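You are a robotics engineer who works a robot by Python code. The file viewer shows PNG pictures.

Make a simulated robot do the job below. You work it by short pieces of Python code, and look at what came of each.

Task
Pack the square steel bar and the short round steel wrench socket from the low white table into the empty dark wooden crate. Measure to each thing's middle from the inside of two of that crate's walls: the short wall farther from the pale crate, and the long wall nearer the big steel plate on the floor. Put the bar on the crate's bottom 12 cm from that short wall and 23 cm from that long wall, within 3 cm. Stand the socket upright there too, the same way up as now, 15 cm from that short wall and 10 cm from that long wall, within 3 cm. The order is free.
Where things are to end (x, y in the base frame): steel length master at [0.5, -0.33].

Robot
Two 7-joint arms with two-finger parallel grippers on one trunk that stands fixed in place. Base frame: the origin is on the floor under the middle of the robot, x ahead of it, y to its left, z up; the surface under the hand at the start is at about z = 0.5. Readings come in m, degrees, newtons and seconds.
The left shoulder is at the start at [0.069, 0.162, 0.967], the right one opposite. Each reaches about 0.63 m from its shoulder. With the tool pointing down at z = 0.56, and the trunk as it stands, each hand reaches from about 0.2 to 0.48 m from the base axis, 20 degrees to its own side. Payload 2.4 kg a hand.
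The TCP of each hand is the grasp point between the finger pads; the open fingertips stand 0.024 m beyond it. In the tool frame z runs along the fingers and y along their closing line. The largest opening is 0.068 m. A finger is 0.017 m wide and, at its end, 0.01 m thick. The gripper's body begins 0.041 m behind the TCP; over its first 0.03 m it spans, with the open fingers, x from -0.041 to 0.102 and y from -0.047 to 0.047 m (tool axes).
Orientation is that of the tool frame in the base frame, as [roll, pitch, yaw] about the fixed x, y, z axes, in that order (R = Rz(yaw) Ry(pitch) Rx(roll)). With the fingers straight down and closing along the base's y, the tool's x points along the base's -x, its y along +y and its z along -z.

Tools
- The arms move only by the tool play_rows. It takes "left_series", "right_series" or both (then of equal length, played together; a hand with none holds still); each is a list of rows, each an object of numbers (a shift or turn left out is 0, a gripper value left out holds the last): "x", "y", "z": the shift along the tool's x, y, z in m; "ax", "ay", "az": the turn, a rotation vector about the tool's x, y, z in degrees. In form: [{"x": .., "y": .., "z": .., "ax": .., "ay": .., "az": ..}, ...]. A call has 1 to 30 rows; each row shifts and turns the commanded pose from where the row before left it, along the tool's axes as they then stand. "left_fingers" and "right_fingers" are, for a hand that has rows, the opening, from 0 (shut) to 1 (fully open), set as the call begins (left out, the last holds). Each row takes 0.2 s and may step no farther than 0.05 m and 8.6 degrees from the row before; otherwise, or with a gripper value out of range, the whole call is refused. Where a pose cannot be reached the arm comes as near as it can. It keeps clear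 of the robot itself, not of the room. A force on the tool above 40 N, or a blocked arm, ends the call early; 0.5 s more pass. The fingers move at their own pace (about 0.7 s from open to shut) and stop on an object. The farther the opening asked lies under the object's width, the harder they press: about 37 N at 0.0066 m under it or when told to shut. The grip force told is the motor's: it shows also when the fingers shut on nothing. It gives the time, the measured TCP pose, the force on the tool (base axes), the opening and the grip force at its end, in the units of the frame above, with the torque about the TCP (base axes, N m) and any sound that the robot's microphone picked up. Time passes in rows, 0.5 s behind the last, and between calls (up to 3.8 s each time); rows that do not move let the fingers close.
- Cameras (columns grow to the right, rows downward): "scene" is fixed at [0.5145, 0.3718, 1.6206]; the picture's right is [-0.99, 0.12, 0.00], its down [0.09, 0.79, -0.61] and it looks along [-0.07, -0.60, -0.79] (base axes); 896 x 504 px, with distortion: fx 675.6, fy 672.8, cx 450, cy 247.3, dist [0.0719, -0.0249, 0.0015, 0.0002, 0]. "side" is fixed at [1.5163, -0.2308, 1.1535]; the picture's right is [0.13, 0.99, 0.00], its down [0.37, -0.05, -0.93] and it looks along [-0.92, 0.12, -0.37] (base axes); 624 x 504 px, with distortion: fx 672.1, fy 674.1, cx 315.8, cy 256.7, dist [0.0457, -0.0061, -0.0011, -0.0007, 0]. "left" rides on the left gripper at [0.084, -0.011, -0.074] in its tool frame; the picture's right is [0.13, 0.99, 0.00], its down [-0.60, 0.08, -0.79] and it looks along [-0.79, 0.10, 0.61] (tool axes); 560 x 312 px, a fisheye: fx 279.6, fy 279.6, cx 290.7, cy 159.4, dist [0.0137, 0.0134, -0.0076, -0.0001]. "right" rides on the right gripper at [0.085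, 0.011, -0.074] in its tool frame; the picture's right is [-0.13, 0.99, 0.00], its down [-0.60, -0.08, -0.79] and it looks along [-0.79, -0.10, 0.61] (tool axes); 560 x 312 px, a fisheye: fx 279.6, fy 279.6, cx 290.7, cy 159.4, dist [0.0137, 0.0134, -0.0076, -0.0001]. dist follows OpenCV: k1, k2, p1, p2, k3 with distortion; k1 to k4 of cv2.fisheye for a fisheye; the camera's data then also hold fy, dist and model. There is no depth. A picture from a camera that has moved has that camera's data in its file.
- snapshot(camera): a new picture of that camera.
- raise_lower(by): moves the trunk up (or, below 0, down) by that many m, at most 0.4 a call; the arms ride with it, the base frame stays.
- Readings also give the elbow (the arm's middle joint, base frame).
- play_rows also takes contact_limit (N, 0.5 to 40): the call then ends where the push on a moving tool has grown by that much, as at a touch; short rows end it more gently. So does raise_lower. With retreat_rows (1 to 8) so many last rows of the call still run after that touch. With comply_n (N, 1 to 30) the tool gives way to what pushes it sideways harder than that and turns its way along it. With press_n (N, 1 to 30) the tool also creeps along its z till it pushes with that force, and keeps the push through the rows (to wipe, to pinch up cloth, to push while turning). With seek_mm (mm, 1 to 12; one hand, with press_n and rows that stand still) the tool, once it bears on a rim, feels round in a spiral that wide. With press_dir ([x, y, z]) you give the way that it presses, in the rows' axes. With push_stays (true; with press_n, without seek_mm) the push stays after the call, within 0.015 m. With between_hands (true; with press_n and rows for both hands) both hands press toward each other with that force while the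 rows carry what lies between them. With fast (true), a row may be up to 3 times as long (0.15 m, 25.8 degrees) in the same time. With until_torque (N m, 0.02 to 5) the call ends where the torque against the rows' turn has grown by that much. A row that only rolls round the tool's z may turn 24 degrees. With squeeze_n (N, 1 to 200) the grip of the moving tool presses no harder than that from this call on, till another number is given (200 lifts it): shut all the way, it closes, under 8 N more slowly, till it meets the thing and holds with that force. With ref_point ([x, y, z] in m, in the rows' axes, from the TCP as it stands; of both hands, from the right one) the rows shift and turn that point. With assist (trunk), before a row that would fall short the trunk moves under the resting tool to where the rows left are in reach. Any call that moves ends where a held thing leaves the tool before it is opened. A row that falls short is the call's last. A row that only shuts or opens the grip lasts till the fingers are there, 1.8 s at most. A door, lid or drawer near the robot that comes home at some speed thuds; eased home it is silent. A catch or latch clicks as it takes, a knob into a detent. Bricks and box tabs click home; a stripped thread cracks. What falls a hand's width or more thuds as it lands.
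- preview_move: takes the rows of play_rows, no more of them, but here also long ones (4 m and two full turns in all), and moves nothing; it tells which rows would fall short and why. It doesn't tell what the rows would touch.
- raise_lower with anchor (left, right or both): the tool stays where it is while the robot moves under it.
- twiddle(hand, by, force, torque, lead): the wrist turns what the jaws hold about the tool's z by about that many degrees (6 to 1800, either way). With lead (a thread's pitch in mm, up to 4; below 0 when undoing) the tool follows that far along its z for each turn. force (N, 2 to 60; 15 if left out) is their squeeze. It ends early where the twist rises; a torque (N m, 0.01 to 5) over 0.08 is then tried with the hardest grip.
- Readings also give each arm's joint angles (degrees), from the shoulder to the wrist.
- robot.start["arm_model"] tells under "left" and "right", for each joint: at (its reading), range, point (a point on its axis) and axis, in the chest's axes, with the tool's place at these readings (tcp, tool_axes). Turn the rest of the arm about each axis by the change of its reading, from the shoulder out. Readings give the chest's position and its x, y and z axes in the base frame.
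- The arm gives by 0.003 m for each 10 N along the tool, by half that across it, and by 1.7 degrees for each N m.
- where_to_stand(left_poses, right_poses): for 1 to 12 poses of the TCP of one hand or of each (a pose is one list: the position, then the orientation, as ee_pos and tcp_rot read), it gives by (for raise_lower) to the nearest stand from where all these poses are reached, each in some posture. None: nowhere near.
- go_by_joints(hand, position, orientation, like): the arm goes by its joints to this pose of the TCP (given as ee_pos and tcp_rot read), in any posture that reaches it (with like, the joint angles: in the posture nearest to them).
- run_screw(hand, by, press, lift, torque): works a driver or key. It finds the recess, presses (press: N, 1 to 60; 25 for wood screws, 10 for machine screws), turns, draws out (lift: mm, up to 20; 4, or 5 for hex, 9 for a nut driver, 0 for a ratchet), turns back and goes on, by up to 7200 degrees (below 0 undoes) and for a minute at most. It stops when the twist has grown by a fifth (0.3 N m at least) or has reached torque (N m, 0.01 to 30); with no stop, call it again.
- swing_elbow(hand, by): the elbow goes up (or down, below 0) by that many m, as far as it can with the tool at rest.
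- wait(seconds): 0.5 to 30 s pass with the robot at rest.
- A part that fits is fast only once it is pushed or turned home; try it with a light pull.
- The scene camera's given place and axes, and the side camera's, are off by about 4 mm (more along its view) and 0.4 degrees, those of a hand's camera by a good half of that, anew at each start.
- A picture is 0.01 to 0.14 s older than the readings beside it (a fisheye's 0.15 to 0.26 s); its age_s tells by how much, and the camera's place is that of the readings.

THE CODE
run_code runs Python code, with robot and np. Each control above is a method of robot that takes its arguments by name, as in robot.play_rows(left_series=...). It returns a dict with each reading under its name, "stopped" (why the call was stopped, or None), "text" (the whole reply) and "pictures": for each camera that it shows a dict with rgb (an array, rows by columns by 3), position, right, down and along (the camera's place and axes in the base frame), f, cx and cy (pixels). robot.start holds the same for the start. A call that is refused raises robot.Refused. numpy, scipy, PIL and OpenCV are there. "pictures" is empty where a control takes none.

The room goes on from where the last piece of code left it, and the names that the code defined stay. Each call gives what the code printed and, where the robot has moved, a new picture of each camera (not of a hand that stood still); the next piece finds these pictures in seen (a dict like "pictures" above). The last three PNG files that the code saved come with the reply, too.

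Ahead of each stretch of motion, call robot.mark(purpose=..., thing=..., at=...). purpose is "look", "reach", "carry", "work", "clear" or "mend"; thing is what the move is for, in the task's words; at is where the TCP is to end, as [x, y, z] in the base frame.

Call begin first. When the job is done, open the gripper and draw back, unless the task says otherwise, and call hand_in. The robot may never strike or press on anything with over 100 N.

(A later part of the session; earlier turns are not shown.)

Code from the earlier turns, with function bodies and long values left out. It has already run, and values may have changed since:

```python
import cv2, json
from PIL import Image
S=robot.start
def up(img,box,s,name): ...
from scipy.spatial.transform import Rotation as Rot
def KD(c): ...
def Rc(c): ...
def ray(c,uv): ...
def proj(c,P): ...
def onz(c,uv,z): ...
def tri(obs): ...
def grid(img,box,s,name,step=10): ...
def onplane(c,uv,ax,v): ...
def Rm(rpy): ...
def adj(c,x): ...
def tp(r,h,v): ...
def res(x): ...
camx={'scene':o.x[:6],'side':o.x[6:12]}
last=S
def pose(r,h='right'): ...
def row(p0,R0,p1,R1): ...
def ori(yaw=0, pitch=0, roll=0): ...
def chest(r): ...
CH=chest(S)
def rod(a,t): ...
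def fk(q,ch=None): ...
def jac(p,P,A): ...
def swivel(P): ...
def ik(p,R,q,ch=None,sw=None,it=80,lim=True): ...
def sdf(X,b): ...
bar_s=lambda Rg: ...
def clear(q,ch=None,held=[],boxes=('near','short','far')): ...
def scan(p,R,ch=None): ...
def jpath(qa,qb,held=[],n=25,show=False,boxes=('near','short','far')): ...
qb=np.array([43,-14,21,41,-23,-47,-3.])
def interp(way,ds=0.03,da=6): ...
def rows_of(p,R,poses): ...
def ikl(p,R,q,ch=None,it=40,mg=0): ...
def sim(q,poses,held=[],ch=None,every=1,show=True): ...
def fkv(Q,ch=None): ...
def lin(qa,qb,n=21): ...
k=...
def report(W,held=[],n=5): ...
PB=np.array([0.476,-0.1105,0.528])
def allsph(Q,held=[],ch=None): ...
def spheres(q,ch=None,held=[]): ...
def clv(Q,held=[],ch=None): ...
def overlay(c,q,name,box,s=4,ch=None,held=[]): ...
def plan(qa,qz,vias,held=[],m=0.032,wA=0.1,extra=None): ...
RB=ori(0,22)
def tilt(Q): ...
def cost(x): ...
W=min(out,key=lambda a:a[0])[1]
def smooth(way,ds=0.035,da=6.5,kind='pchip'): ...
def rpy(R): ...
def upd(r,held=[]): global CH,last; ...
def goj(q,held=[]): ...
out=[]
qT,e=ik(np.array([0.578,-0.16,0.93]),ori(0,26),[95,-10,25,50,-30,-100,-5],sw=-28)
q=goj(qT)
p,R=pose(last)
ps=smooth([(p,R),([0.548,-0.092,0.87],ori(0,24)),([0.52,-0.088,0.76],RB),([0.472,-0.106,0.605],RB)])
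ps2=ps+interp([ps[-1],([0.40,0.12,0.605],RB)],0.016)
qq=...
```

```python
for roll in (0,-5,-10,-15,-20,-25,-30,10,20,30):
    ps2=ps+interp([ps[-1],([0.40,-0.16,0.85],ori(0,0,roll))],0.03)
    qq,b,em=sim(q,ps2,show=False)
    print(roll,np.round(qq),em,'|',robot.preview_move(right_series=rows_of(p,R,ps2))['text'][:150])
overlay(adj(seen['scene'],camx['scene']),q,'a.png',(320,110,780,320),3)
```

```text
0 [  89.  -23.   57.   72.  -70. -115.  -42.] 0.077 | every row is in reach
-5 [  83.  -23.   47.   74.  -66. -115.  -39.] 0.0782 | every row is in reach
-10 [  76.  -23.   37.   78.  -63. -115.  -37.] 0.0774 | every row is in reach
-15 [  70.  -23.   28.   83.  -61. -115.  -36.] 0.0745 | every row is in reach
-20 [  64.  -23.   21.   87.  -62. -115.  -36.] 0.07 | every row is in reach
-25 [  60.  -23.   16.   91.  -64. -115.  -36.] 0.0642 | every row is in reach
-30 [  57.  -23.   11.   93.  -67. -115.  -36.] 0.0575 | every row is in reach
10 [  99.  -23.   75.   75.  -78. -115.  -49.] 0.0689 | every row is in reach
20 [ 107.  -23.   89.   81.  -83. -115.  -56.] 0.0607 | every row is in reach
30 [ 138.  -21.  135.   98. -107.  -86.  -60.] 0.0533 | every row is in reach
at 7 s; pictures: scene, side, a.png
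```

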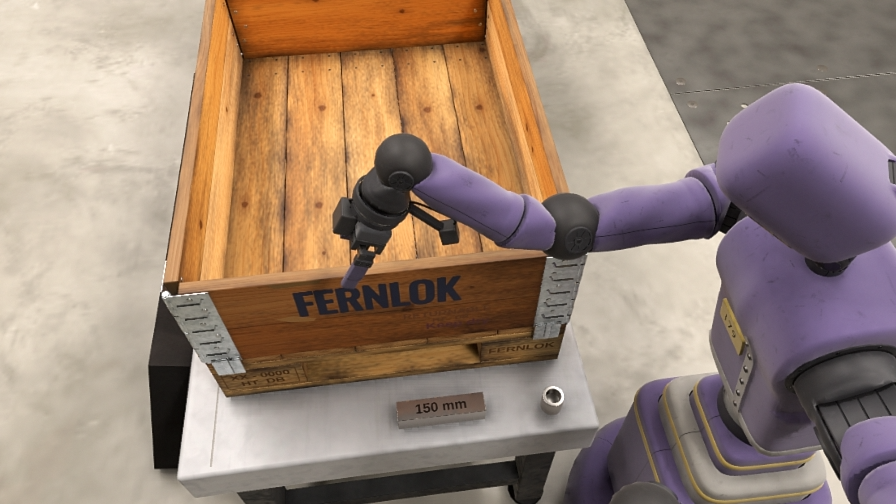

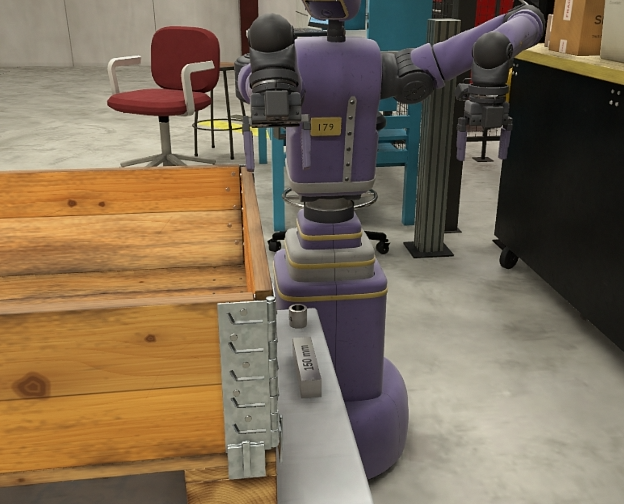

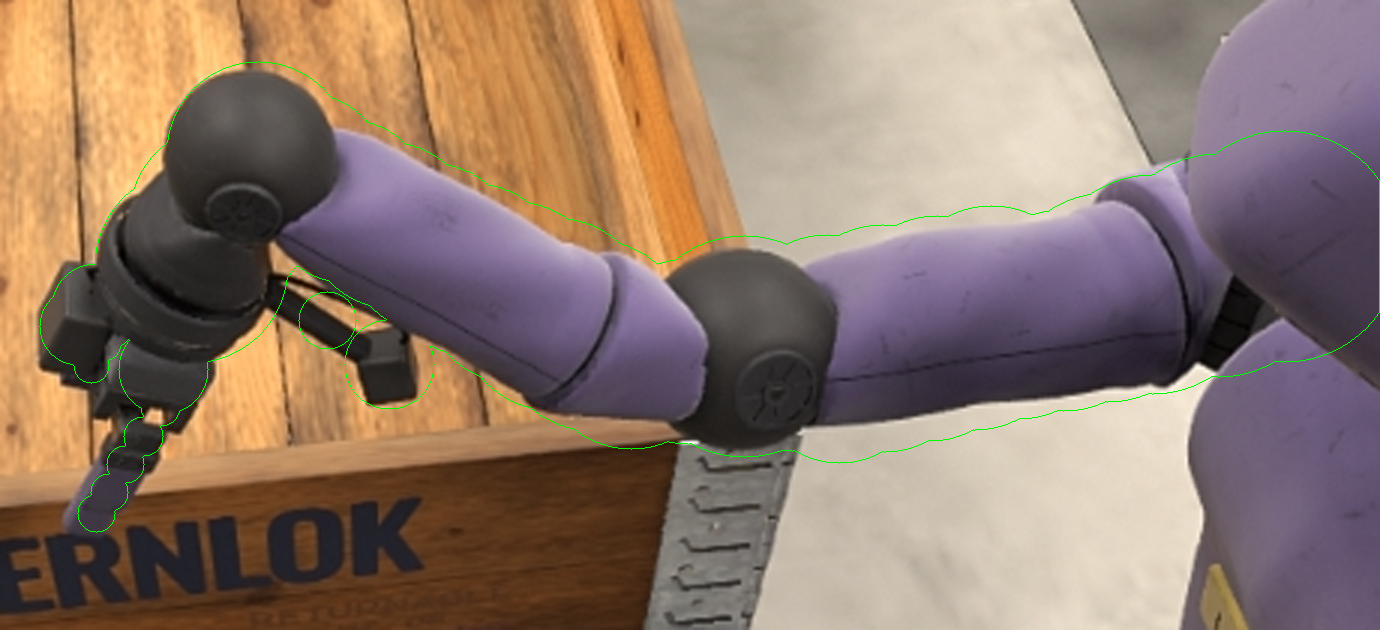

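```python
def pv(ps_,p=None,R=None):
    if p is None:p,R=pose(last)
    return robot.preview_move(right_series=rows_of(p,R,ps_))['text']
for tgt,RR in [([0.45,-0.16,0.93],ori(0,0)),([0.45,-0.16,0.93],ori(0,0,20)),([0.40,-0.10,0.93],ori(0,10,10)),([0.35,-0.16,0.93],ori(0,26,10))]:
    for ds in (0.03,):
        ps2=interp([(p,R),(tgt,RR)],ds,8);qq=q.copy();es=[]
        for pp,R2 in ps2:
            qq,e=ikl(pp,R2,qq);es.append(round(float(e),3))
        print(tgt,np.round(qq),es,'\n  ',pv(ps2)[:200],'\n  ',pv([(p,R)]*20+ps2)[:200])
# roll-only probes: how far joint 7 can turn tells its angle, and so the elbow's swing
def j7probe(pre,sign):
    pp,RR=pre[-1] if pre else (p,R)
    n=30-len(pre)-1
    angs=np.r_[np.linspace(120,240,n+1)]
    t=pv(pre+[(pp,RR@Rot.from_euler('z',sign*a,degrees=True).as_matrix()) for a in angs])
    return t[:230],np.round(angs)
print(j7probe([],1));print(j7probe([],-1));print(len(ps),j7probe(ps,1));print(j7probe(ps,-1))
```

```text
[0.45, -0.16, 0.93] [ 112.  -23.   73.   54.  -86. -115.  -32.] [0.0, 0.0, 0.002, 0.019, 0.032] 
   every row is in reach 
   every row is in reach
[0.45, -0.16, 0.93] [ 135.  -23.  119.   73. -108. -100.  -40.] [0.0, 0.0, 0.0, 0.008, 0.0] 
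   every row is in reach 
   every row is in reach
[0.4, -0.1, 0.93] [ 119.  -23.   82.   51.  -81. -115.  -25.] [0.0, 0.0, 0.015, 0.041, 0.066, 0.088, 0.107] 
   every row is in reach 
   every row is in reach
[0.35, -0.16, 0.93] [ 120.  -23.   82.  118.  -88. -115.  -90.] [0.0, 0.0, 0.014, 0.041, 0.067, 0.093, 0.108, 0.111] 
   every row is in reach 
   every row is in reach
('right hand would fall short: row 20, 21, 22, 23, 24, 25, 26, 27, 28, 29, 30 (row 20: joint 7 at its end (1 is at the shoulder); short by 0.001 m and 3.0 degrees; another posture of the arm reaches the last pose; with assist the ro', array([120., 124., 128., 132., 137., 141., 145., 149., 153., 157., 161.,
       166., 170., 174., 178., 182., 186., 190., 194., 199., 203., 207.,
       211., 215., 219., 223., 228., 232., 236., 240.]))
('right hand would fall short: row 20, 21, 22, 23, 24, 25, 26, 27, 28, 29, 30 (row 20: joint 7 at its end (1 is at the shoulder); short by 0.001 m and 3.0 degrees; another posture of the arm reaches the last pose; with assist the ro', array([120., 124., 128., 132., 137., 141., 145., 149., 153., 157., 161.,
       166., 170., 174., 178., 182., 186., 190., 194., 199., 203., 207.,
       211., 215., 219., 223., 228., 232., 236., 240.]))
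11 ("right hand would fall short: row 22, 23, 24, 25, 26, 27, 28, 29, 30 (row 22: the arm would meet the robot's body; short by 0.0 m and 5.0 degrees; another posture of the arm reaches the last pose; with assist the robot looks for a ", array([120., 127., 133., 140., 147., 153., 160., 167., 173., 180., 187.,
       193., 200., 207., 213., 220., 227., 233., 240.]))
('every row is in reach', array([120., 127., 133., 140., 147., 153., 160., 167., 173., 180., 187.,
       193., 200., 207., 213., 220., 227., 233., 240.]))
at 7 s; pictures: scene, side
```

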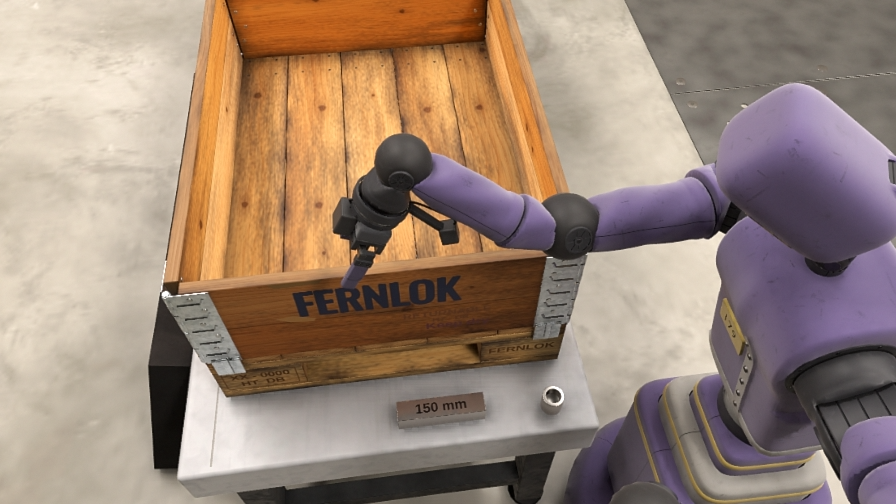

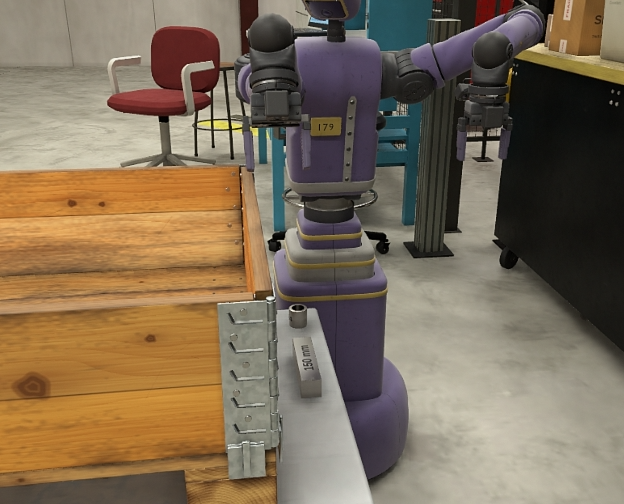

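```python
def play(ps_,held=[],start=None,**kw):
    p,R=start or pose(last)
    return upd(robot.play_rows(right_series=rows_of(p,R,ps_),**kw),held)
qs,_,_=sim(q,ps[:3])
q=play(ps[:3])
```

```text
1 [ 0.568 -0.132  0.914] [  92.  -14.   23.   51.  -27. -101.   -8.] 0.0 sw -26 [ 0.31 -0.11  0.95] (0.06, 'tool', 'short')
2 [ 0.558 -0.106  0.894] [  86.  -19.   21.   57.  -29. -102.   -7.] 0.0 sw -26 [ 0.3  -0.09  0.93] (0.055, 'tool', 'short')
3 [ 0.547 -0.092  0.866] [  79.  -22.   20.   64.  -30. -102.   -7.] 0.0 sw -27 [ 0.29 -0.08  0.91] (0.05, 'tool', 'short')
t 8.3 stopped None pos [0.5478, -0.0894, 0.8687] [-179.7, 23.9, -179.8] F [0.0, -0.3, -0.4] T [0.0, -0.02, 0.01] gap 0.0677 0.1 
  q [  78.3  -19.2   12.7   65.5  -23.7 -105.2   -3.3] elbow [0.2899, -0.0892, 0.8989] chest [0.0541, 0.0019, 0.9692] sw -19 (0.054, 'tool', 'short') model err [-0.0043  0.0005  0.0009]
   right joints allow a turn about the tool's z of [180.0, -200.0]
at 8 s; pictures: scene, right, side
```

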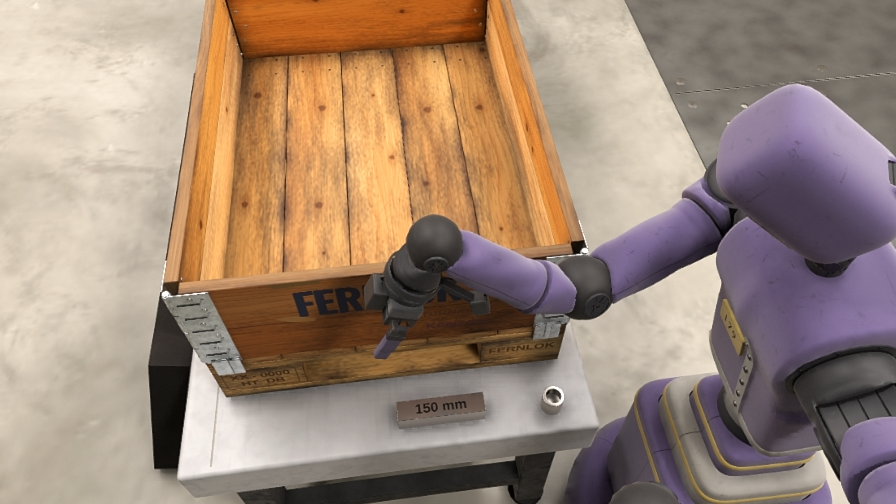

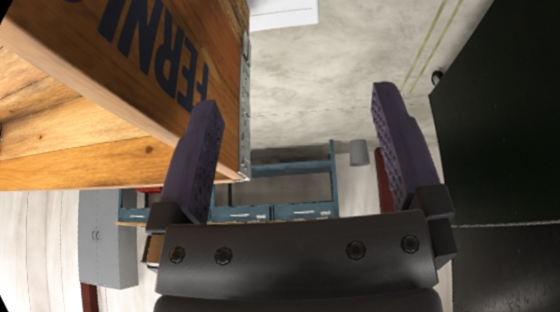

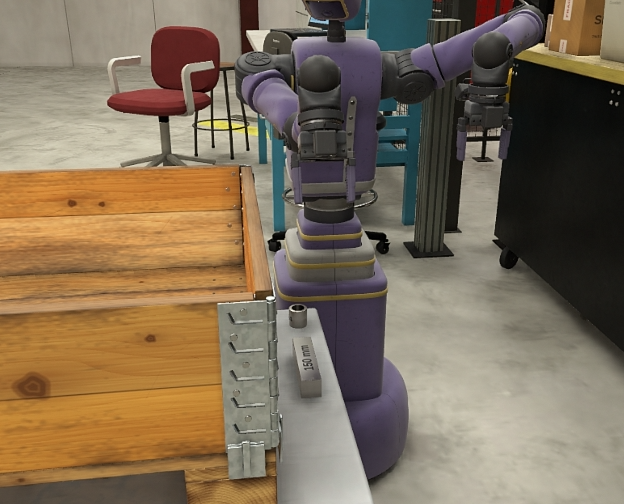

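```python
Ppre=np.array([0.466,-0.108,0.582])
for sw in (-10,-20,-35,-45):
    qq,e=ik(Ppre,RB,qb,sw=sw);print(sw,np.round(qq),round(e,4),jpath(q,qq))
qq,e=ik(Ppre,RB,qb,sw=-35);jpath(q,qq,n=6,show=True)
q=goj(qq)
```

```text
-10 [ 33.  -9.   0.  69.  -9. -69.   3.] 0.0 ((0.031, 'elbow', 'near', np.float64(0.71)), np.float64(0.306))
-20 [ 34. -14.   9.  69. -15. -68.  -3.] 0.0 ((0.031, 'tool', 'short', np.float64(1.0)), np.float64(0.305))
-35 [ 36. -22.  22.  69. -24. -65. -12.] 0.0 ((0.031, 'tool', 'short', np.float64(1.0)), np.float64(0.306))
-45 [ 39. -23.  31.  70. -29. -63. -18.] 0.0461 ((-0.01, 'tool', 'short', np.float64(1.0)), np.float64(0.313))
   0.0 [ 0.543 -0.089  0.87 ] z [ 0.41 -0.01 -0.91] el [ 0.289 -0.087  0.899] -19 (0.054, 'tool', 'short')
   0.2 [ 0.546 -0.09   0.809] z [ 0.4   0.01 -0.92] el [ 0.277 -0.085  0.868] -23 (0.049, 'tool', 'short')
   0.4 [ 0.539 -0.092  0.749] z [ 0.4   0.02 -0.92] el [ 0.26  -0.084  0.839] -26 (0.046, 'tool', 'short')
   0.6 [ 0.523 -0.096  0.691] z [ 0.39  0.02 -0.92] el [ 0.238 -0.082  0.813] -29 (0.042, 'tool', 'short')
   0.8 [ 0.499 -0.101  0.634] z [ 0.38  0.02 -0.92] el [ 0.213 -0.08   0.79 ] -32 (0.037, 'tool', 'short')
   1.0 [ 0.466 -0.108  0.582] z [ 0.37 -0.   -0.93] el [ 0.186 -0.079  0.771] -35 (0.031, 'tool', 'short')
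t 10.5 stopped None pos [0.466, -0.108, 0.5837] [-179.8, 22.2, -179.8] F [0.2, -0.5, 0.4] T [-0.01, -0.01, 0.02] gap 0.0677 0.1 
  q [ 33.2 -15.4   9.7  70.3 -16.3 -67.8  -4. ] elbow [0.1758, -0.1019, 0.7627] chest [0.0539, 0.0015, 0.9702] sw -22 (0.031, 'tool', 'short') model err [-0.0025  0.0002 -0.0007]
at 11 s; pictures: scene, right, side
```

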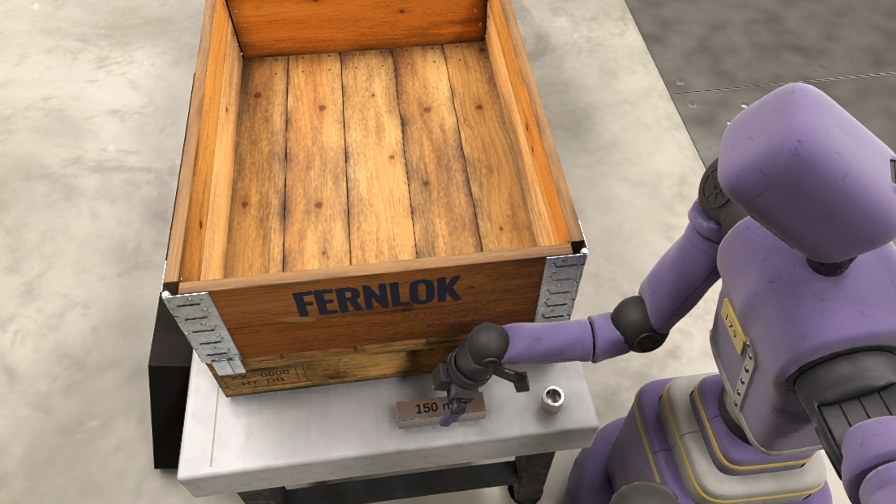

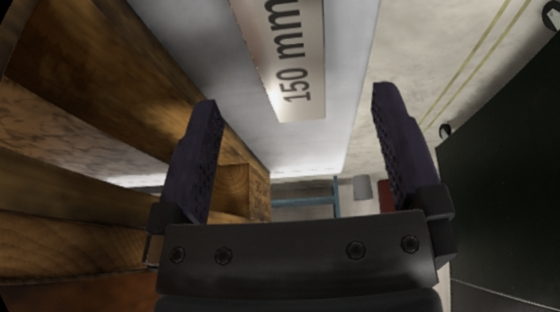

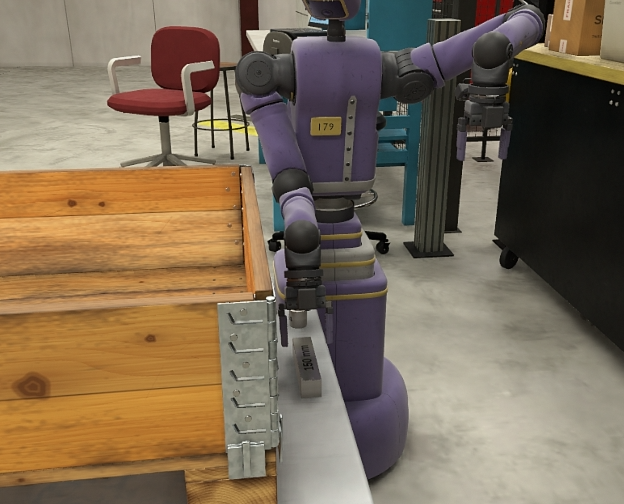

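```python
def box_edges(c,l,w,h,R=np.eye(3)):
    V=np.array([[a*l/2,b*w/2,d*h/2] for a in(-1,1) for b in(-1,1) for d in(-1,1)])@R.T+c
    return [(V[i],V[j]) for i in range(8) for j in range(i) if bin(i^j).count('1')==1]
def draw(c,edges,name,box,s):
    x0,y0,x1,y1=box;im=cv2.resize(c['rgb'][y0:y1,x0:x1],None,fx=s,fy=s,interpolation=cv2.INTER_CUBIC).copy()
    for a,b in edges:
        uv=proj(c,np.linspace(a,b,12));cv2.polylines(im,[np.round((uv-[x0,y0]+.5)*s).astype(np.int32)],False,(0,255,0),1)
    Image.fromarray(im).save(name)
def fingers():
    p,R=pose(last);g=last['right_finger_gap']
    return sum([box_edges(p+R@[0,s*(g/2+0.005),0.012],0.017,0.01,0.024,R) for s in(-1,1)],[])
def cam(n): return adj(seen[n],camx[n]) if n in camx else seen[n]
E=box_edges(np.array([0.476,-0.1105,0.5175]),0.15,0.035,0.035)+fingers()
draw(cam('right'),E,'a.png',(150,0,460,200),4);draw(cam('scene'),E,'b.png',(380,340,580,450),7);draw(cam('side'),E,'c.png',(250,270,360,410),7)
print(onz(seen['right'],(278,122),0.535),onz(seen['right'],(326,118),0.535))
```

```text
[ 0.5517 -0.1258  0.535 ] [ 0.5518 -0.0897  0.535 ]
at 11 s; pictures: a.png, b.png, c.png
```

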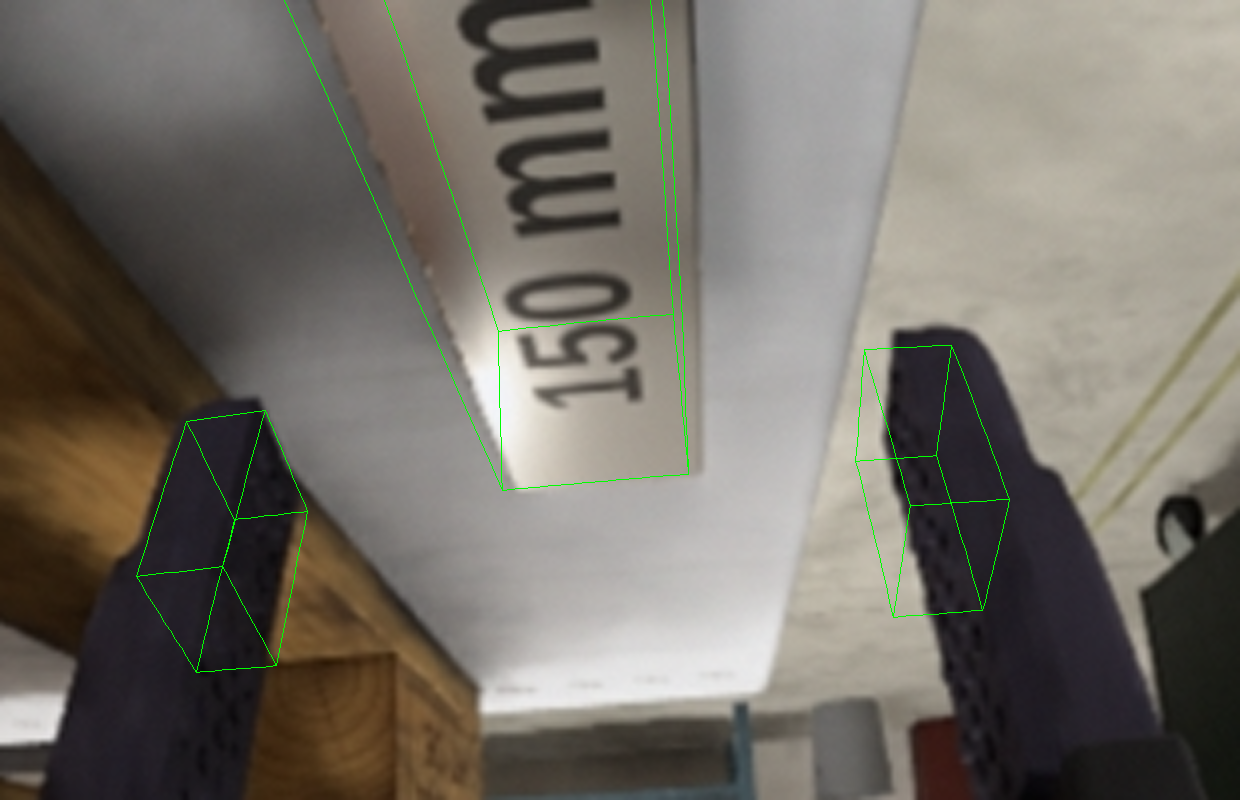

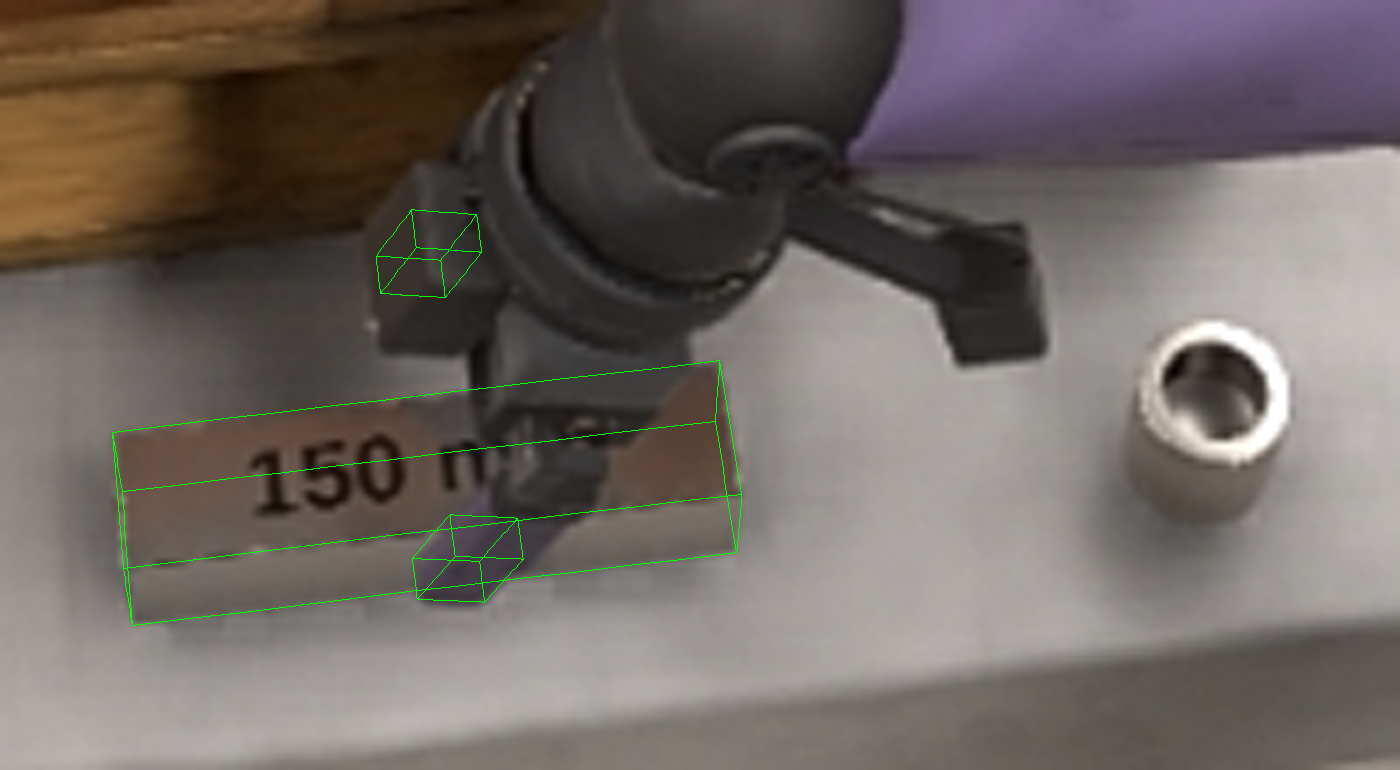

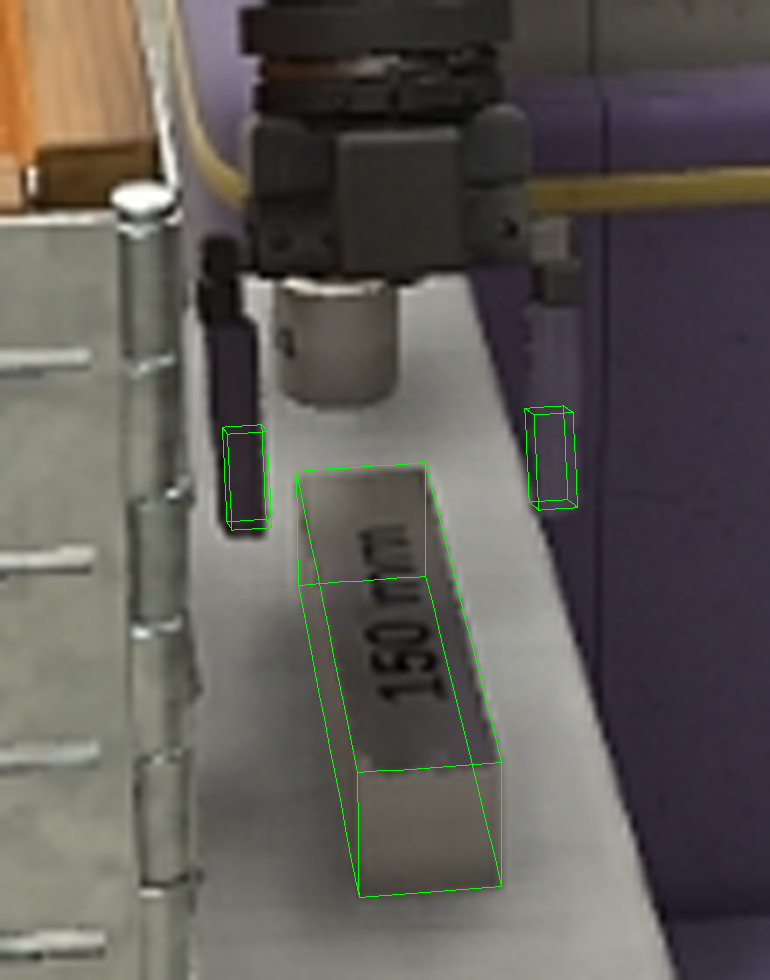

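```python
PG=np.array([0.473,-0.110,0.5305])
p,R=pose(last)
q=play([(p+(PG-p)*t,RB) for t in (0.45,0.82,1.0)])
if last['stopped'] is None and np.linalg.norm(pose(last)[0]-PG)<0.004 and np.linalg.norm(last['right_force'])<4:
    q=upd(robot.play_rows(right_series=[{}],right_fingers=0))
```

```text
t 11.6 stopped None pos [0.4734, -0.1082, 0.5285] [179.7, 21.7, 179.9] F [0.3, 0.2, 0.0] T [0.01, -0.01, 0.0] gap 0.0677 0.0 
  q [ 40.3 -10.    7.3  44.7 -13.3 -51.1   2.4] elbow [0.2038, -0.125, 0.7748] chest [0.0541, 0.0014, 0.9697] sw -16 (0.03, 'elbow', 'near') model err [-0.0015 -0.0002  0.0005]
   right joints allow a turn about the tool's z of [190.0, -210.0]
t 12.7 stopped None pos [0.4744, -0.1099, 0.5276] [180.0, 21.6, 180.0] F [-2.9, -3.0, 0.1] T [0.04, -0.11, -0.01] gap 0.0348 36.9 
  q [ 40.5 -10.    7.2  44.1 -13.7 -50.9   2.8] elbow [0.2062, -0.1239, 0.7745] chest [0.0538, 0.001, 0.9697] sw -16 (0.03, 'elbow', 'short') model err [-0.0031  0.0012  0.0005]
   left_mean force [-0.09, 0.19, 0.27]
   right_mean force [-0.85, -1.35, -0.25]
   right joints allow a turn about the tool's z of [190.0, -210.0]
at 13 s; pictures: scene, right, side
```

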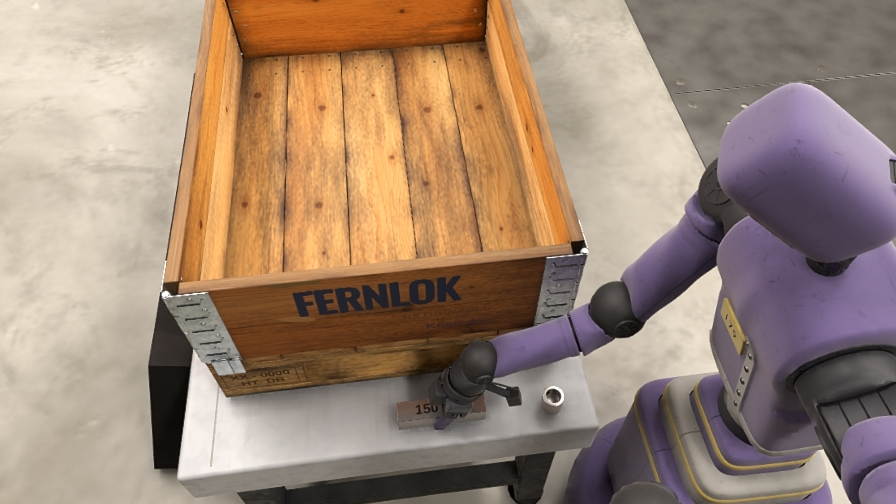

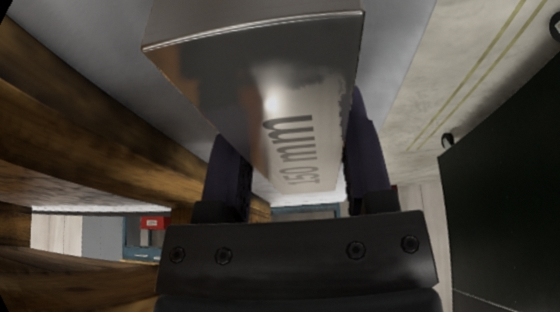

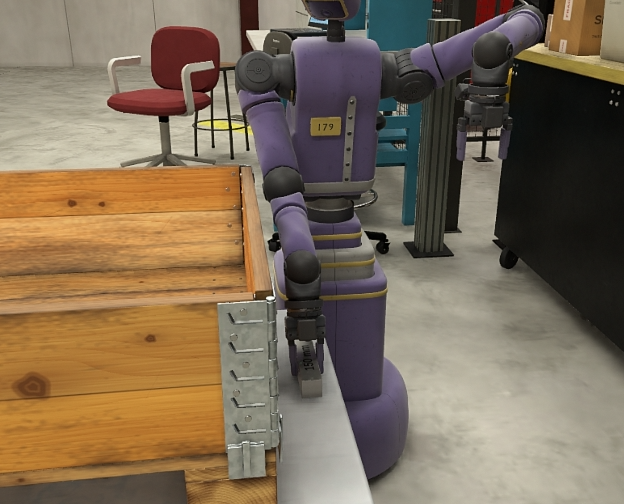

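```python
grasp_bar=pose(last);img_grasp=seen['right']['rgb'].copy()
HB=[(RB.T@np.array([x,0,-0.01]),0.024) for x in np.linspace(-0.06,0.064,7)]
robot.mark(purpose='carry',thing='square steel bar',at=[0.498,-0.33,0.663])
p,R=pose(last)
q=play([(p+d,RB) for d in np.array([[0,0,0.012],[0.004,0.005,0.04],[0.014,0.014,0.078]])],HB)
out=[]
for x in (0.55,0.565,0.575):
 for y in (-0.11,-0.13,-0.15):
  for z in (0.89,0.91,0.93):
   for sw in (-30,-45,-60):
     qT,e=ik(np.array([x,y,z]),RB,[95,-10,25,50,-30,-100,-5],sw=sw,it=25)
     if e>1e-3 or qT[1]<-16 or qT[5]<-104 or qT[3]<33: continue
     qE,e=ik(np.array([0.5,-0.335,0.76]),RB,[116,1,133,69,-99,-47,-69],sw=-133)
     d1,_,p1,_=clv(lin(q,qT,31),HB);d2,_,p2,_=clv(lin(qT,qE,31),HB)
     out.append((round(np.linalg.norm(np.diff(np.r_[p1,p2],axis=0),axis=1).sum(),3),[x,y,z],sw,np.round(qT),round(d1.min(),3),round(d2.min(),3),round(tilt(lin(qT,qE)).max())))
for o in sorted([o for o in out if o[4]>0.028 and o[5]>0.04],key=lambda a:a[0])[:10]:print(o)
```

```text
t 13.8 stopped None pos [0.4846, -0.0927, 0.6021] [-179.9, 21.8, -180.0] F [1.1, -0.2, -14.8] T [-0.01, 0.02, 0.01] gap 0.0348 37.0 
  q [ 38.1 -12.2   1.3  67.4 -12.9 -72.    3.6] elbow [0.1975, -0.1109, 0.7711] chest [0.0556, 0.0008, 0.9701] sw -13 (0.043, 'elbow', 'near') model err [-0.0017 -0.0001  0.003 ]
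   right joints allow a turn about the tool's z of [60.0, -230.0]
at 14 s; pictures: scene, right, side
```

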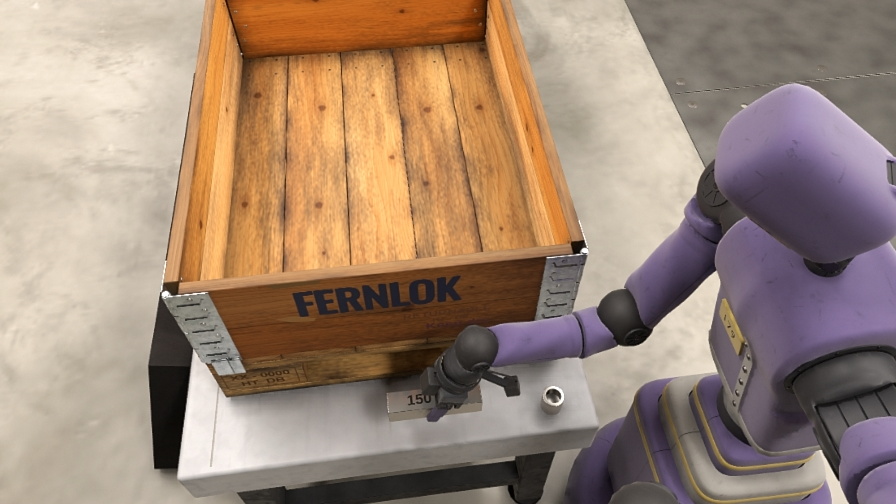

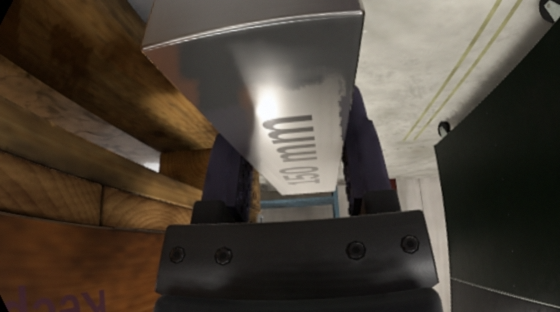

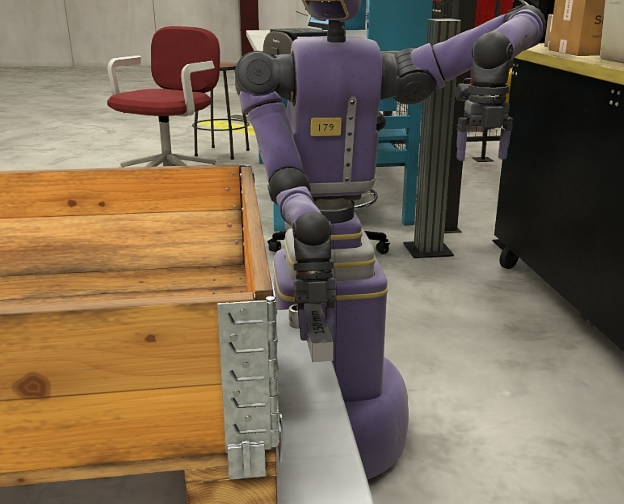

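```python
for o in sorted(out,key=lambda a:-min(a[4],a[5]-0.008))[:6]:print(o)
PT_bar=np.array([0.498,-0.332,0.663])
for sw in (-140,-130,-120,-110,-100):
    print(sw,[(y,np.round(k:=ik(PT_bar,ori(y,22),[116,1,133,69,-99,-47,-69],sw=sw)[0])[[1,2]].tolist(),clear(k)[0]) for y in (0,15,30)])
for sw in (140,130,120,110,100,90):
    print(sw,[(y,np.round(k:=ik(PT_bar,ori(y,22),[102,42,-141,56,125,-28,1],sw=sw)[0])[[1,2]].tolist(),clear(k)[0]) for y in (0,-15)])
```

```text
(np.float64(0.737), [0.575, -0.11, 0.91], -30, array([ 99., -15.,  29.,  36., -32., -96.,  -3.]), np.float64(0.016), np.float64(0.057), 15)
(np.float64(0.674), [0.565, -0.13, 0.89], -30, array([  90.,  -16.,   27.,   50.,  -31., -100.,  -10.]), np.float64(0.006), np.float64(0.031), 11)
(np.float64(0.703), [0.565, -0.13, 0.91], -30, array([  94.,  -15.,   28.,   47.,  -32., -101.,   -9.]), np.float64(0.005), np.float64(0.049), 12)
(np.float64(0.736), [0.565, -0.13, 0.93], -30, array([  99.,  -14.,   28.,   43.,  -32., -102.,   -8.]), np.float64(0.004), np.float64(0.067), 14)
(np.float64(0.69), [0.575, -0.13, 0.89], -30, array([ 94., -14.,  28.,  42., -31., -96.,  -7.]), np.float64(0.004), np.float64(0.036), 14)
(np.float64(0.722), [0.575, -0.13, 0.91], -30, array([ 98., -13.,  29.,  38., -31., -97.,  -6.]), np.float64(0.003), np.float64(0.055), 15)
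-140 [(0, [8.0, 143.0], 0.046), (15, [12.0, 143.0], 0.052), (30, [16.0, 144.0], 0.053)]
-130 [(0, [5.0, 134.0], 0.035), (15, [9.0, 134.0], 0.041), (30, [14.0, 135.0], 0.046)]
-120 [(0, [2.0, 126.0], 0.024), (15, [6.0, 126.0], 0.03), (30, [11.0, 126.0], 0.037)]
-110 [(0, [-1.0, 117.0], 0.012), (15, [4.0, 117.0], 0.019), (30, [10.0, 117.0], 0.027)]
-100 [(0, [-3.0, 108.0], 0.001), (15, [2.0, 108.0], 0.008), (30, [8.0, 108.0], 0.017)]
140 [(0, [42.0, -144.0], 0.058), (-15, [41.0, -145.0], 0.06)]
130 [(0, [46.0, -132.0], 0.048), (-15, [45.0, -133.0], 0.051)]
120 [(0, [48.0, -119.0], 0.036), (-15, [47.0, -120.0], 0.04)]
110 [(0, [50.0, -105.0], 0.023), (-15, [49.0, -106.0], 0.026)]
100 [(0, [51.0, -91.0], 0.01), (-15, [50.0, -92.0], 0.012)]
90 [(0, [50.0, -76.0], -0.004), (-15, [50.0, -78.0], -0.003)]
at 14 s; pictures: none, as the robot has not moved
```

```python
def simsw(q,ps,sws,held=[]):
    best=(9,)
    for i,((p,R),sw) in enumerate(zip(ps,sws)):
        q,e=ik(p,R,q,sw=sw);c=clear(q,held=held)
        if c[0]<best[0]:best=c+(i+1,)
    return q,best,round(e,4)
p,R=pose(last)
qE,e=ik(np.array([0.5,-0.335,0.72]),RB,[116,45,-140,66,120,-33,6],sw=130);print(np.round(qE))
for end in ([0.555,-0.2,0.91],[0.545,-0.27,0.91],[0.535,-0.33,0.90],[0.53,-0.35,0.90]):
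    ps=smooth([(p,R),([0.525,-0.08,0.74],RB),([0.553,-0.092,0.865],RB),([0.558,-0.15,0.908],RB),(end,RB)],0.042)
    for dsw in (0,1.3,2.6):
        qq,b,e=simsw(q,ps,-13+dsw*np.arange(1,len(ps)+1),HB)
        print(end,len(ps),dsw,np.round(qq),b,e,'|',jpath(qq,qE,HB),round(tilt(lin(qq,qE)).max()))
qq,b,e=simsw(q,ps,-13+1.3*np.arange(1,len(ps)+1),HB);jpath(qq,qE,HB,n=9,show=True)
```

```text
[ 113.   49. -140.   65.  115.  -35.    7.]
[0.555, -0.2, 0.91] 10 0 [  89.   -0.   13.   54.  -11. -108.  -11.] (0.041, 'elbow', 'short', 1) 0.0 | ((-0.036, 'held', 'short', np.float64(0.79)), np.float64(0.477)) 32
[0.555, -0.2, 0.91] 10 1.3 [  89.    5.    1.   54.    2. -109.   -4.] (0.034, 'elbow', 'near', 3) 0.0 | ((-0.032, 'held', 'short', np.float64(0.71)), np.float64(0.406)) 25
[0.555, -0.2, 0.91] 10 2.6 [  89.   11.  -10.   54.   16. -108.    2.] (0.023, 'elbow', 'short', 5) 0.0 | ((-0.036, 'held', 'short', np.float64(0.67)), np.float64(0.349)) 18
[0.545, -0.27, 0.91] 12 0 [  90.    9.   15.   52.   -8. -108.  -18.] (0.041, 'elbow', 'short', 1) 0.0 | ((-0.027, 'held', 'short', np.float64(0.75)), np.float64(0.472)) 31
[0.545, -0.27, 0.91] 12 1.3 [  89.   16.    1.   52.    9. -108.  -11.] (0.034, 'elbow', 'near', 3) 0.0 | ((-0.03, 'held', 'short', np.float64(0.71)), np.float64(0.388)) 23
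[0.545, -0.27, 0.91] 12 2.6 [  90.   22.  -13.   52.   25. -106.   -4.] (0.022, 'elbow', 'near', 5) 0.0 | ((-0.024, 'held', 'short', np.float64(0.62)), np.float64(0.321)) 16
[0.535, -0.33, 0.9] 13 0 [  91.   18.   16.   46.   -5. -105.  -25.] (0.041, 'elbow', 'short', 1) 0.0 | ((-0.01, 'held', 'short', np.float64(0.75)), np.float64(0.466)) 31
[0.535, -0.33, 0.9] 13 1.3 [  90.   24.    1.   46.   13. -104.  -18.] (0.034, 'elbow', 'near', 3) 0.0 | ((-0.006, 'tool', 'short', np.float64(0.67)), np.float64(0.378)) 23
[0.535, -0.33, 0.9] 13 2.6 [  91.   30.  -15.   46.   30. -102.  -11.] (0.024, 'elbow', 'near', 4) 0.0 | ((0.005, 'tool', 'short', np.float64(0.58)), np.float64(0.308)) 16
[0.53, -0.35, 0.9] 14 0 [  92.   21.   17.   43.   -4. -104.  -27.] (0.041, 'elbow', 'short', 1) 0.0 | ((-0.001, 'tool', 'short', np.float64(0.71)), np.float64(0.465)) 31
[0.53, -0.35, 0.9] 14 1.3 [  91.   27.   -0.   43.   15. -103.  -20.] (0.034, 'elbow', 'near', 3) 0.0 | ((0.007, 'tool', 'short', np.float64(0.67)), np.float64(0.373)) 22
[0.53, -0.35, 0.9] 14 2.6 [  92.   33.  -18.   43.   33. -100.  -13.] (0.022, 'elbow', 'short', 5) 0.0 | ((0.021, 'tool', 'short', np.float64(0.58)), np.float64(0.301)) 15
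   0.0 [ 0.53 -0.35  0.9 ] z [ 0.37 -0.   -0.93] el [ 0.286 -0.27   0.953] 5 (0.064, 'upper', 'near')
   0.12 [ 0.557 -0.335  0.93 ] z [ 0.51 -0.09 -0.86] el [ 0.285 -0.273  0.963] 22 (0.073, 'upper', 'near')
   0.25 [ 0.577 -0.311  0.943] z [ 0.59 -0.11 -0.8 ] el [ 0.283 -0.276  0.97 ] 39 (0.082, 'upper', 'near')
   0.38 [ 0.59  -0.286  0.935] z [ 0.64 -0.1  -0.77] el [ 0.28  -0.282  0.975] 56 (0.08, 'tool', 'short')
   0.5 [ 0.594 -0.268  0.908] z [ 0.63 -0.06 -0.77] el [ 0.275 -0.288  0.978] 72 (0.047, 'tool', 'short')
   0.62 [ 0.587 -0.262  0.866] z [ 0.59 -0.02 -0.81] el [ 0.27  -0.296  0.979] 87 (0.01, 'tool', 'short')
   0.75 [ 0.569 -0.271  0.817] z [ 0.53  0.01 -0.85] el [ 0.263 -0.306  0.98 ] 102 (0.014, 'tool', 'short')
   0.88 [ 0.54  -0.296  0.766] z [ 0.45  0.01 -0.89] el [ 0.254 -0.317  0.981] 116 (0.038, 'tool', 'short')
   1.0 [ 0.5   -0.335  0.72 ] z [ 0.37 -0.   -0.93] el [ 0.243 -0.329  0.982] 130 (0.076, 'tool', 'short')
at 14 s; pictures: none, as the robot has not moved
```

```python
p,R=pose(last)
ps=smooth([(p,R),([0.525,-0.08,0.74],RB),([0.553,-0.092,0.865],RB),([0.558,-0.14,0.908],RB),([0.557,-0.175,0.915],RB)],0.042)
t=pv(ps);print(len(ps),t)
if t.startswith('every'):
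    q=play(ps,HB)
    for mid in ([0.52,-0.34,0.86],[0.52,-0.34,0.88],[0.515,-0.35,0.87]):
        for sw in (70,85,100):
            qM,e=ik(np.array(mid),RB,[110,50,-85,55,90,-75,5],sw=sw);qE,e2=ik(np.array([0.498,-0.333,0.69]),RB,[116,45,-140,66,120,-33,6],sw=130)
            print(mid,sw,np.round(qM),jpath(q,qM,HB),round(tilt(lin(q,qM)).max()),jpath(qM,qE,HB))
```

```text
9 every row is in reach
t 16.2 stopped None pos [0.5615, -0.1801, 0.9202] [179.6, 22.2, -179.9] F [1.0, 0.5, -14.1] T [0.0, 0.02, -0.02] gap 0.0348 36.9 
  q [  91.2    0.2    5.9   52.4   -4.8 -109.4   -4.8] elbow [0.3077, -0.1667, 0.951] chest [0.0568, 0.0001, 0.97] sw -6 (0.055, 'held', 'short') model err [-0.0042 -0.0011  0.002 ]
   right joints allow a turn about the tool's z of [190.0, -190.0]
[0.52, -0.34, 0.86] 70 [ 96.  51. -65.  59.  74. -83.   5.] ((0.055, 'held', 'short', np.float64(0.0)), np.float64(0.209)) 12 ((0.044, 'tool', 'short', np.float64(0.5)), np.float64(0.194))
[0.52, -0.34, 0.86] 85 [107.  53. -87.  59.  87. -76.   6.] ((0.055, 'held', 'short', np.float64(0.0)), np.float64(0.241)) 17 ((0.06, 'tool', 'short', np.float64(0.54)), np.float64(0.179))
[0.52, -0.34, 0.86] 100 [ 118.   52. -109.   59.  100.  -68.    6.] ((0.055, 'held', 'short', np.float64(0.0)), np.float64(0.281)) 22 ((0.066, 'fore', 'near', np.float64(1.0)), np.float64(0.174))
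[0.52, -0.34, 0.88] 70 [100.  50. -67.  57.  75. -85.   4.] ((0.055, 'held', 'short', np.float64(0.0)), np.float64(0.206)) 12 ((0.047, 'tool', 'short', np.float64(0.54)), np.float64(0.21))
[0.52, -0.34, 0.88] 85 [111.  52. -89.  57.  88. -78.   5.] ((0.055, 'held', 'short', np.float64(0.0)), np.float64(0.238)) 17 ((0.062, 'tool', 'short', np.float64(0.54)), np.float64(0.199))
[0.52, -0.34, 0.88] 100 [ 122.   51. -110.   57.  101.  -71.    5.] ((0.055, 'held', 'short', np.float64(0.0)), np.float64(0.277)) 21 ((0.066, 'fore', 'near', np.float64(1.0)), np.float64(0.194))
[0.515, -0.35, 0.87] 70 [ 98.  52. -66.  58.  75. -84.   3.] ((0.055, 'held', 'short', np.float64(0.0)), np.float64(0.217)) 12 ((0.05, 'tool', 'short', np.float64(0.54)), np.float64(0.202))
[0.515, -0.35, 0.87] 85 [109.  54. -88.  58.  88. -77.   4.] ((0.055, 'held', 'short', np.float64(0.0)), np.float64(0.249)) 17 ((0.065, 'tool', 'short', np.float64(0.62)), np.float64(0.189))
[0.515, -0.35, 0.87] 100 [ 121.   53. -111.   58.  101.  -69.    4.] ((0.055, 'held', 'short', np.float64(0.0)), np.float64(0.289)) 22 ((0.066, 'fore', 'near', np.float64(1.0)), np.float64(0.184))
at 16 s; pictures: scene, right, side
```

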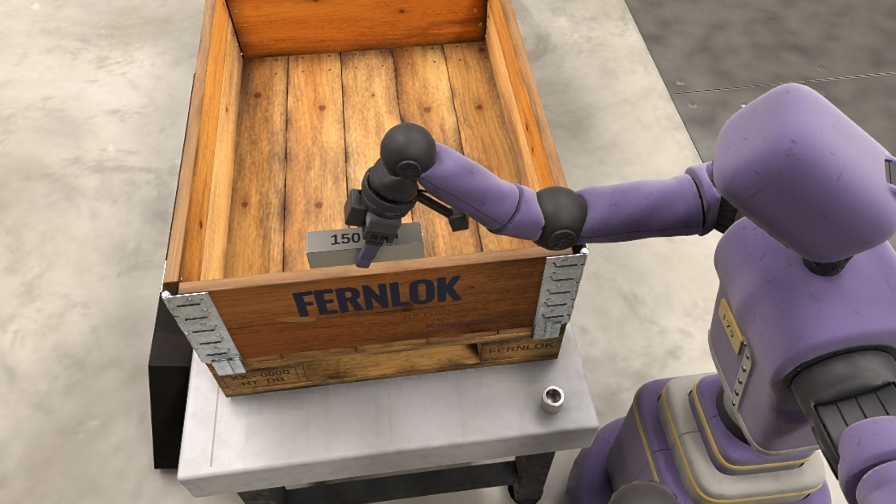

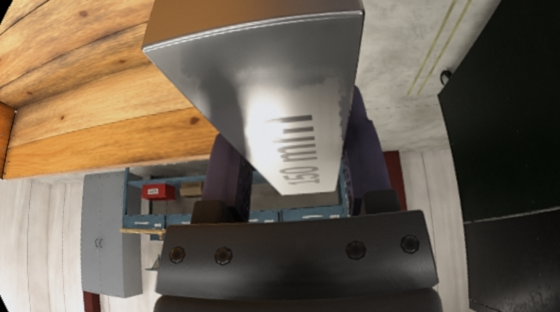

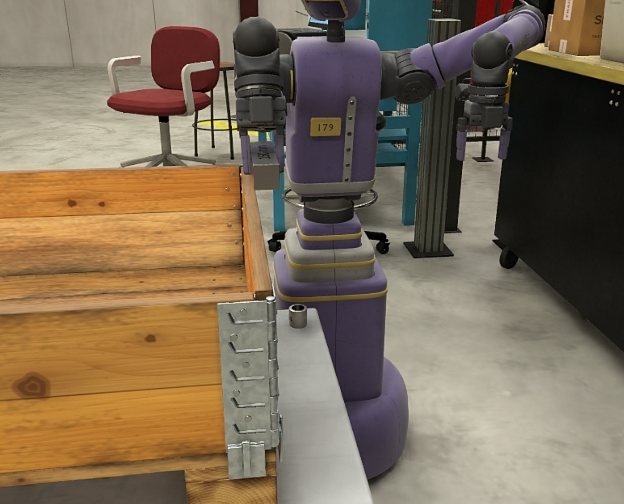

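```python
qM,e=ik(np.array([0.52,-0.34,0.86]),RB,[110,50,-85,55,90,-75,5],sw=80)
q=goj(qM,HB)
qE,e2=ik(np.array([0.498,-0.331,0.695]),RB,[116,45,-140,66,120,-33,6],sw=130)
c=jpath(q,qE,HB);print(np.round(qE),c,fkv(lin(q,qE))[0][:,2].min())
if last['stopped'] is None and c[0][0]>0.035 and last['right_force'][2]<-12:
    q=goj(qE,HB)
```

```text
Traceback (most recent call last):
  File "code35", line 3, in <module>
    q=goj(qM,HB)
  File "code22", line 12, in goj
    return upd(robot.go_by_joints(hand='right',position=[float(v) for v in p],orientation=rpy(R),like=[float(v) for v in q]),held)
               ~~~~~~~~~~~~~~~~~~^^^^^^^^^^^^^^^^^^^^^^^^^^^^^^^^^^^^^^^^^^^^^^^^^^^^^^^^^^^^^^^^^^^^^^^^^^^^^^^^^^^^^^^^^^^
Refused: it found no way there; nothing moved
at 16 s; pictures: scene, side
```

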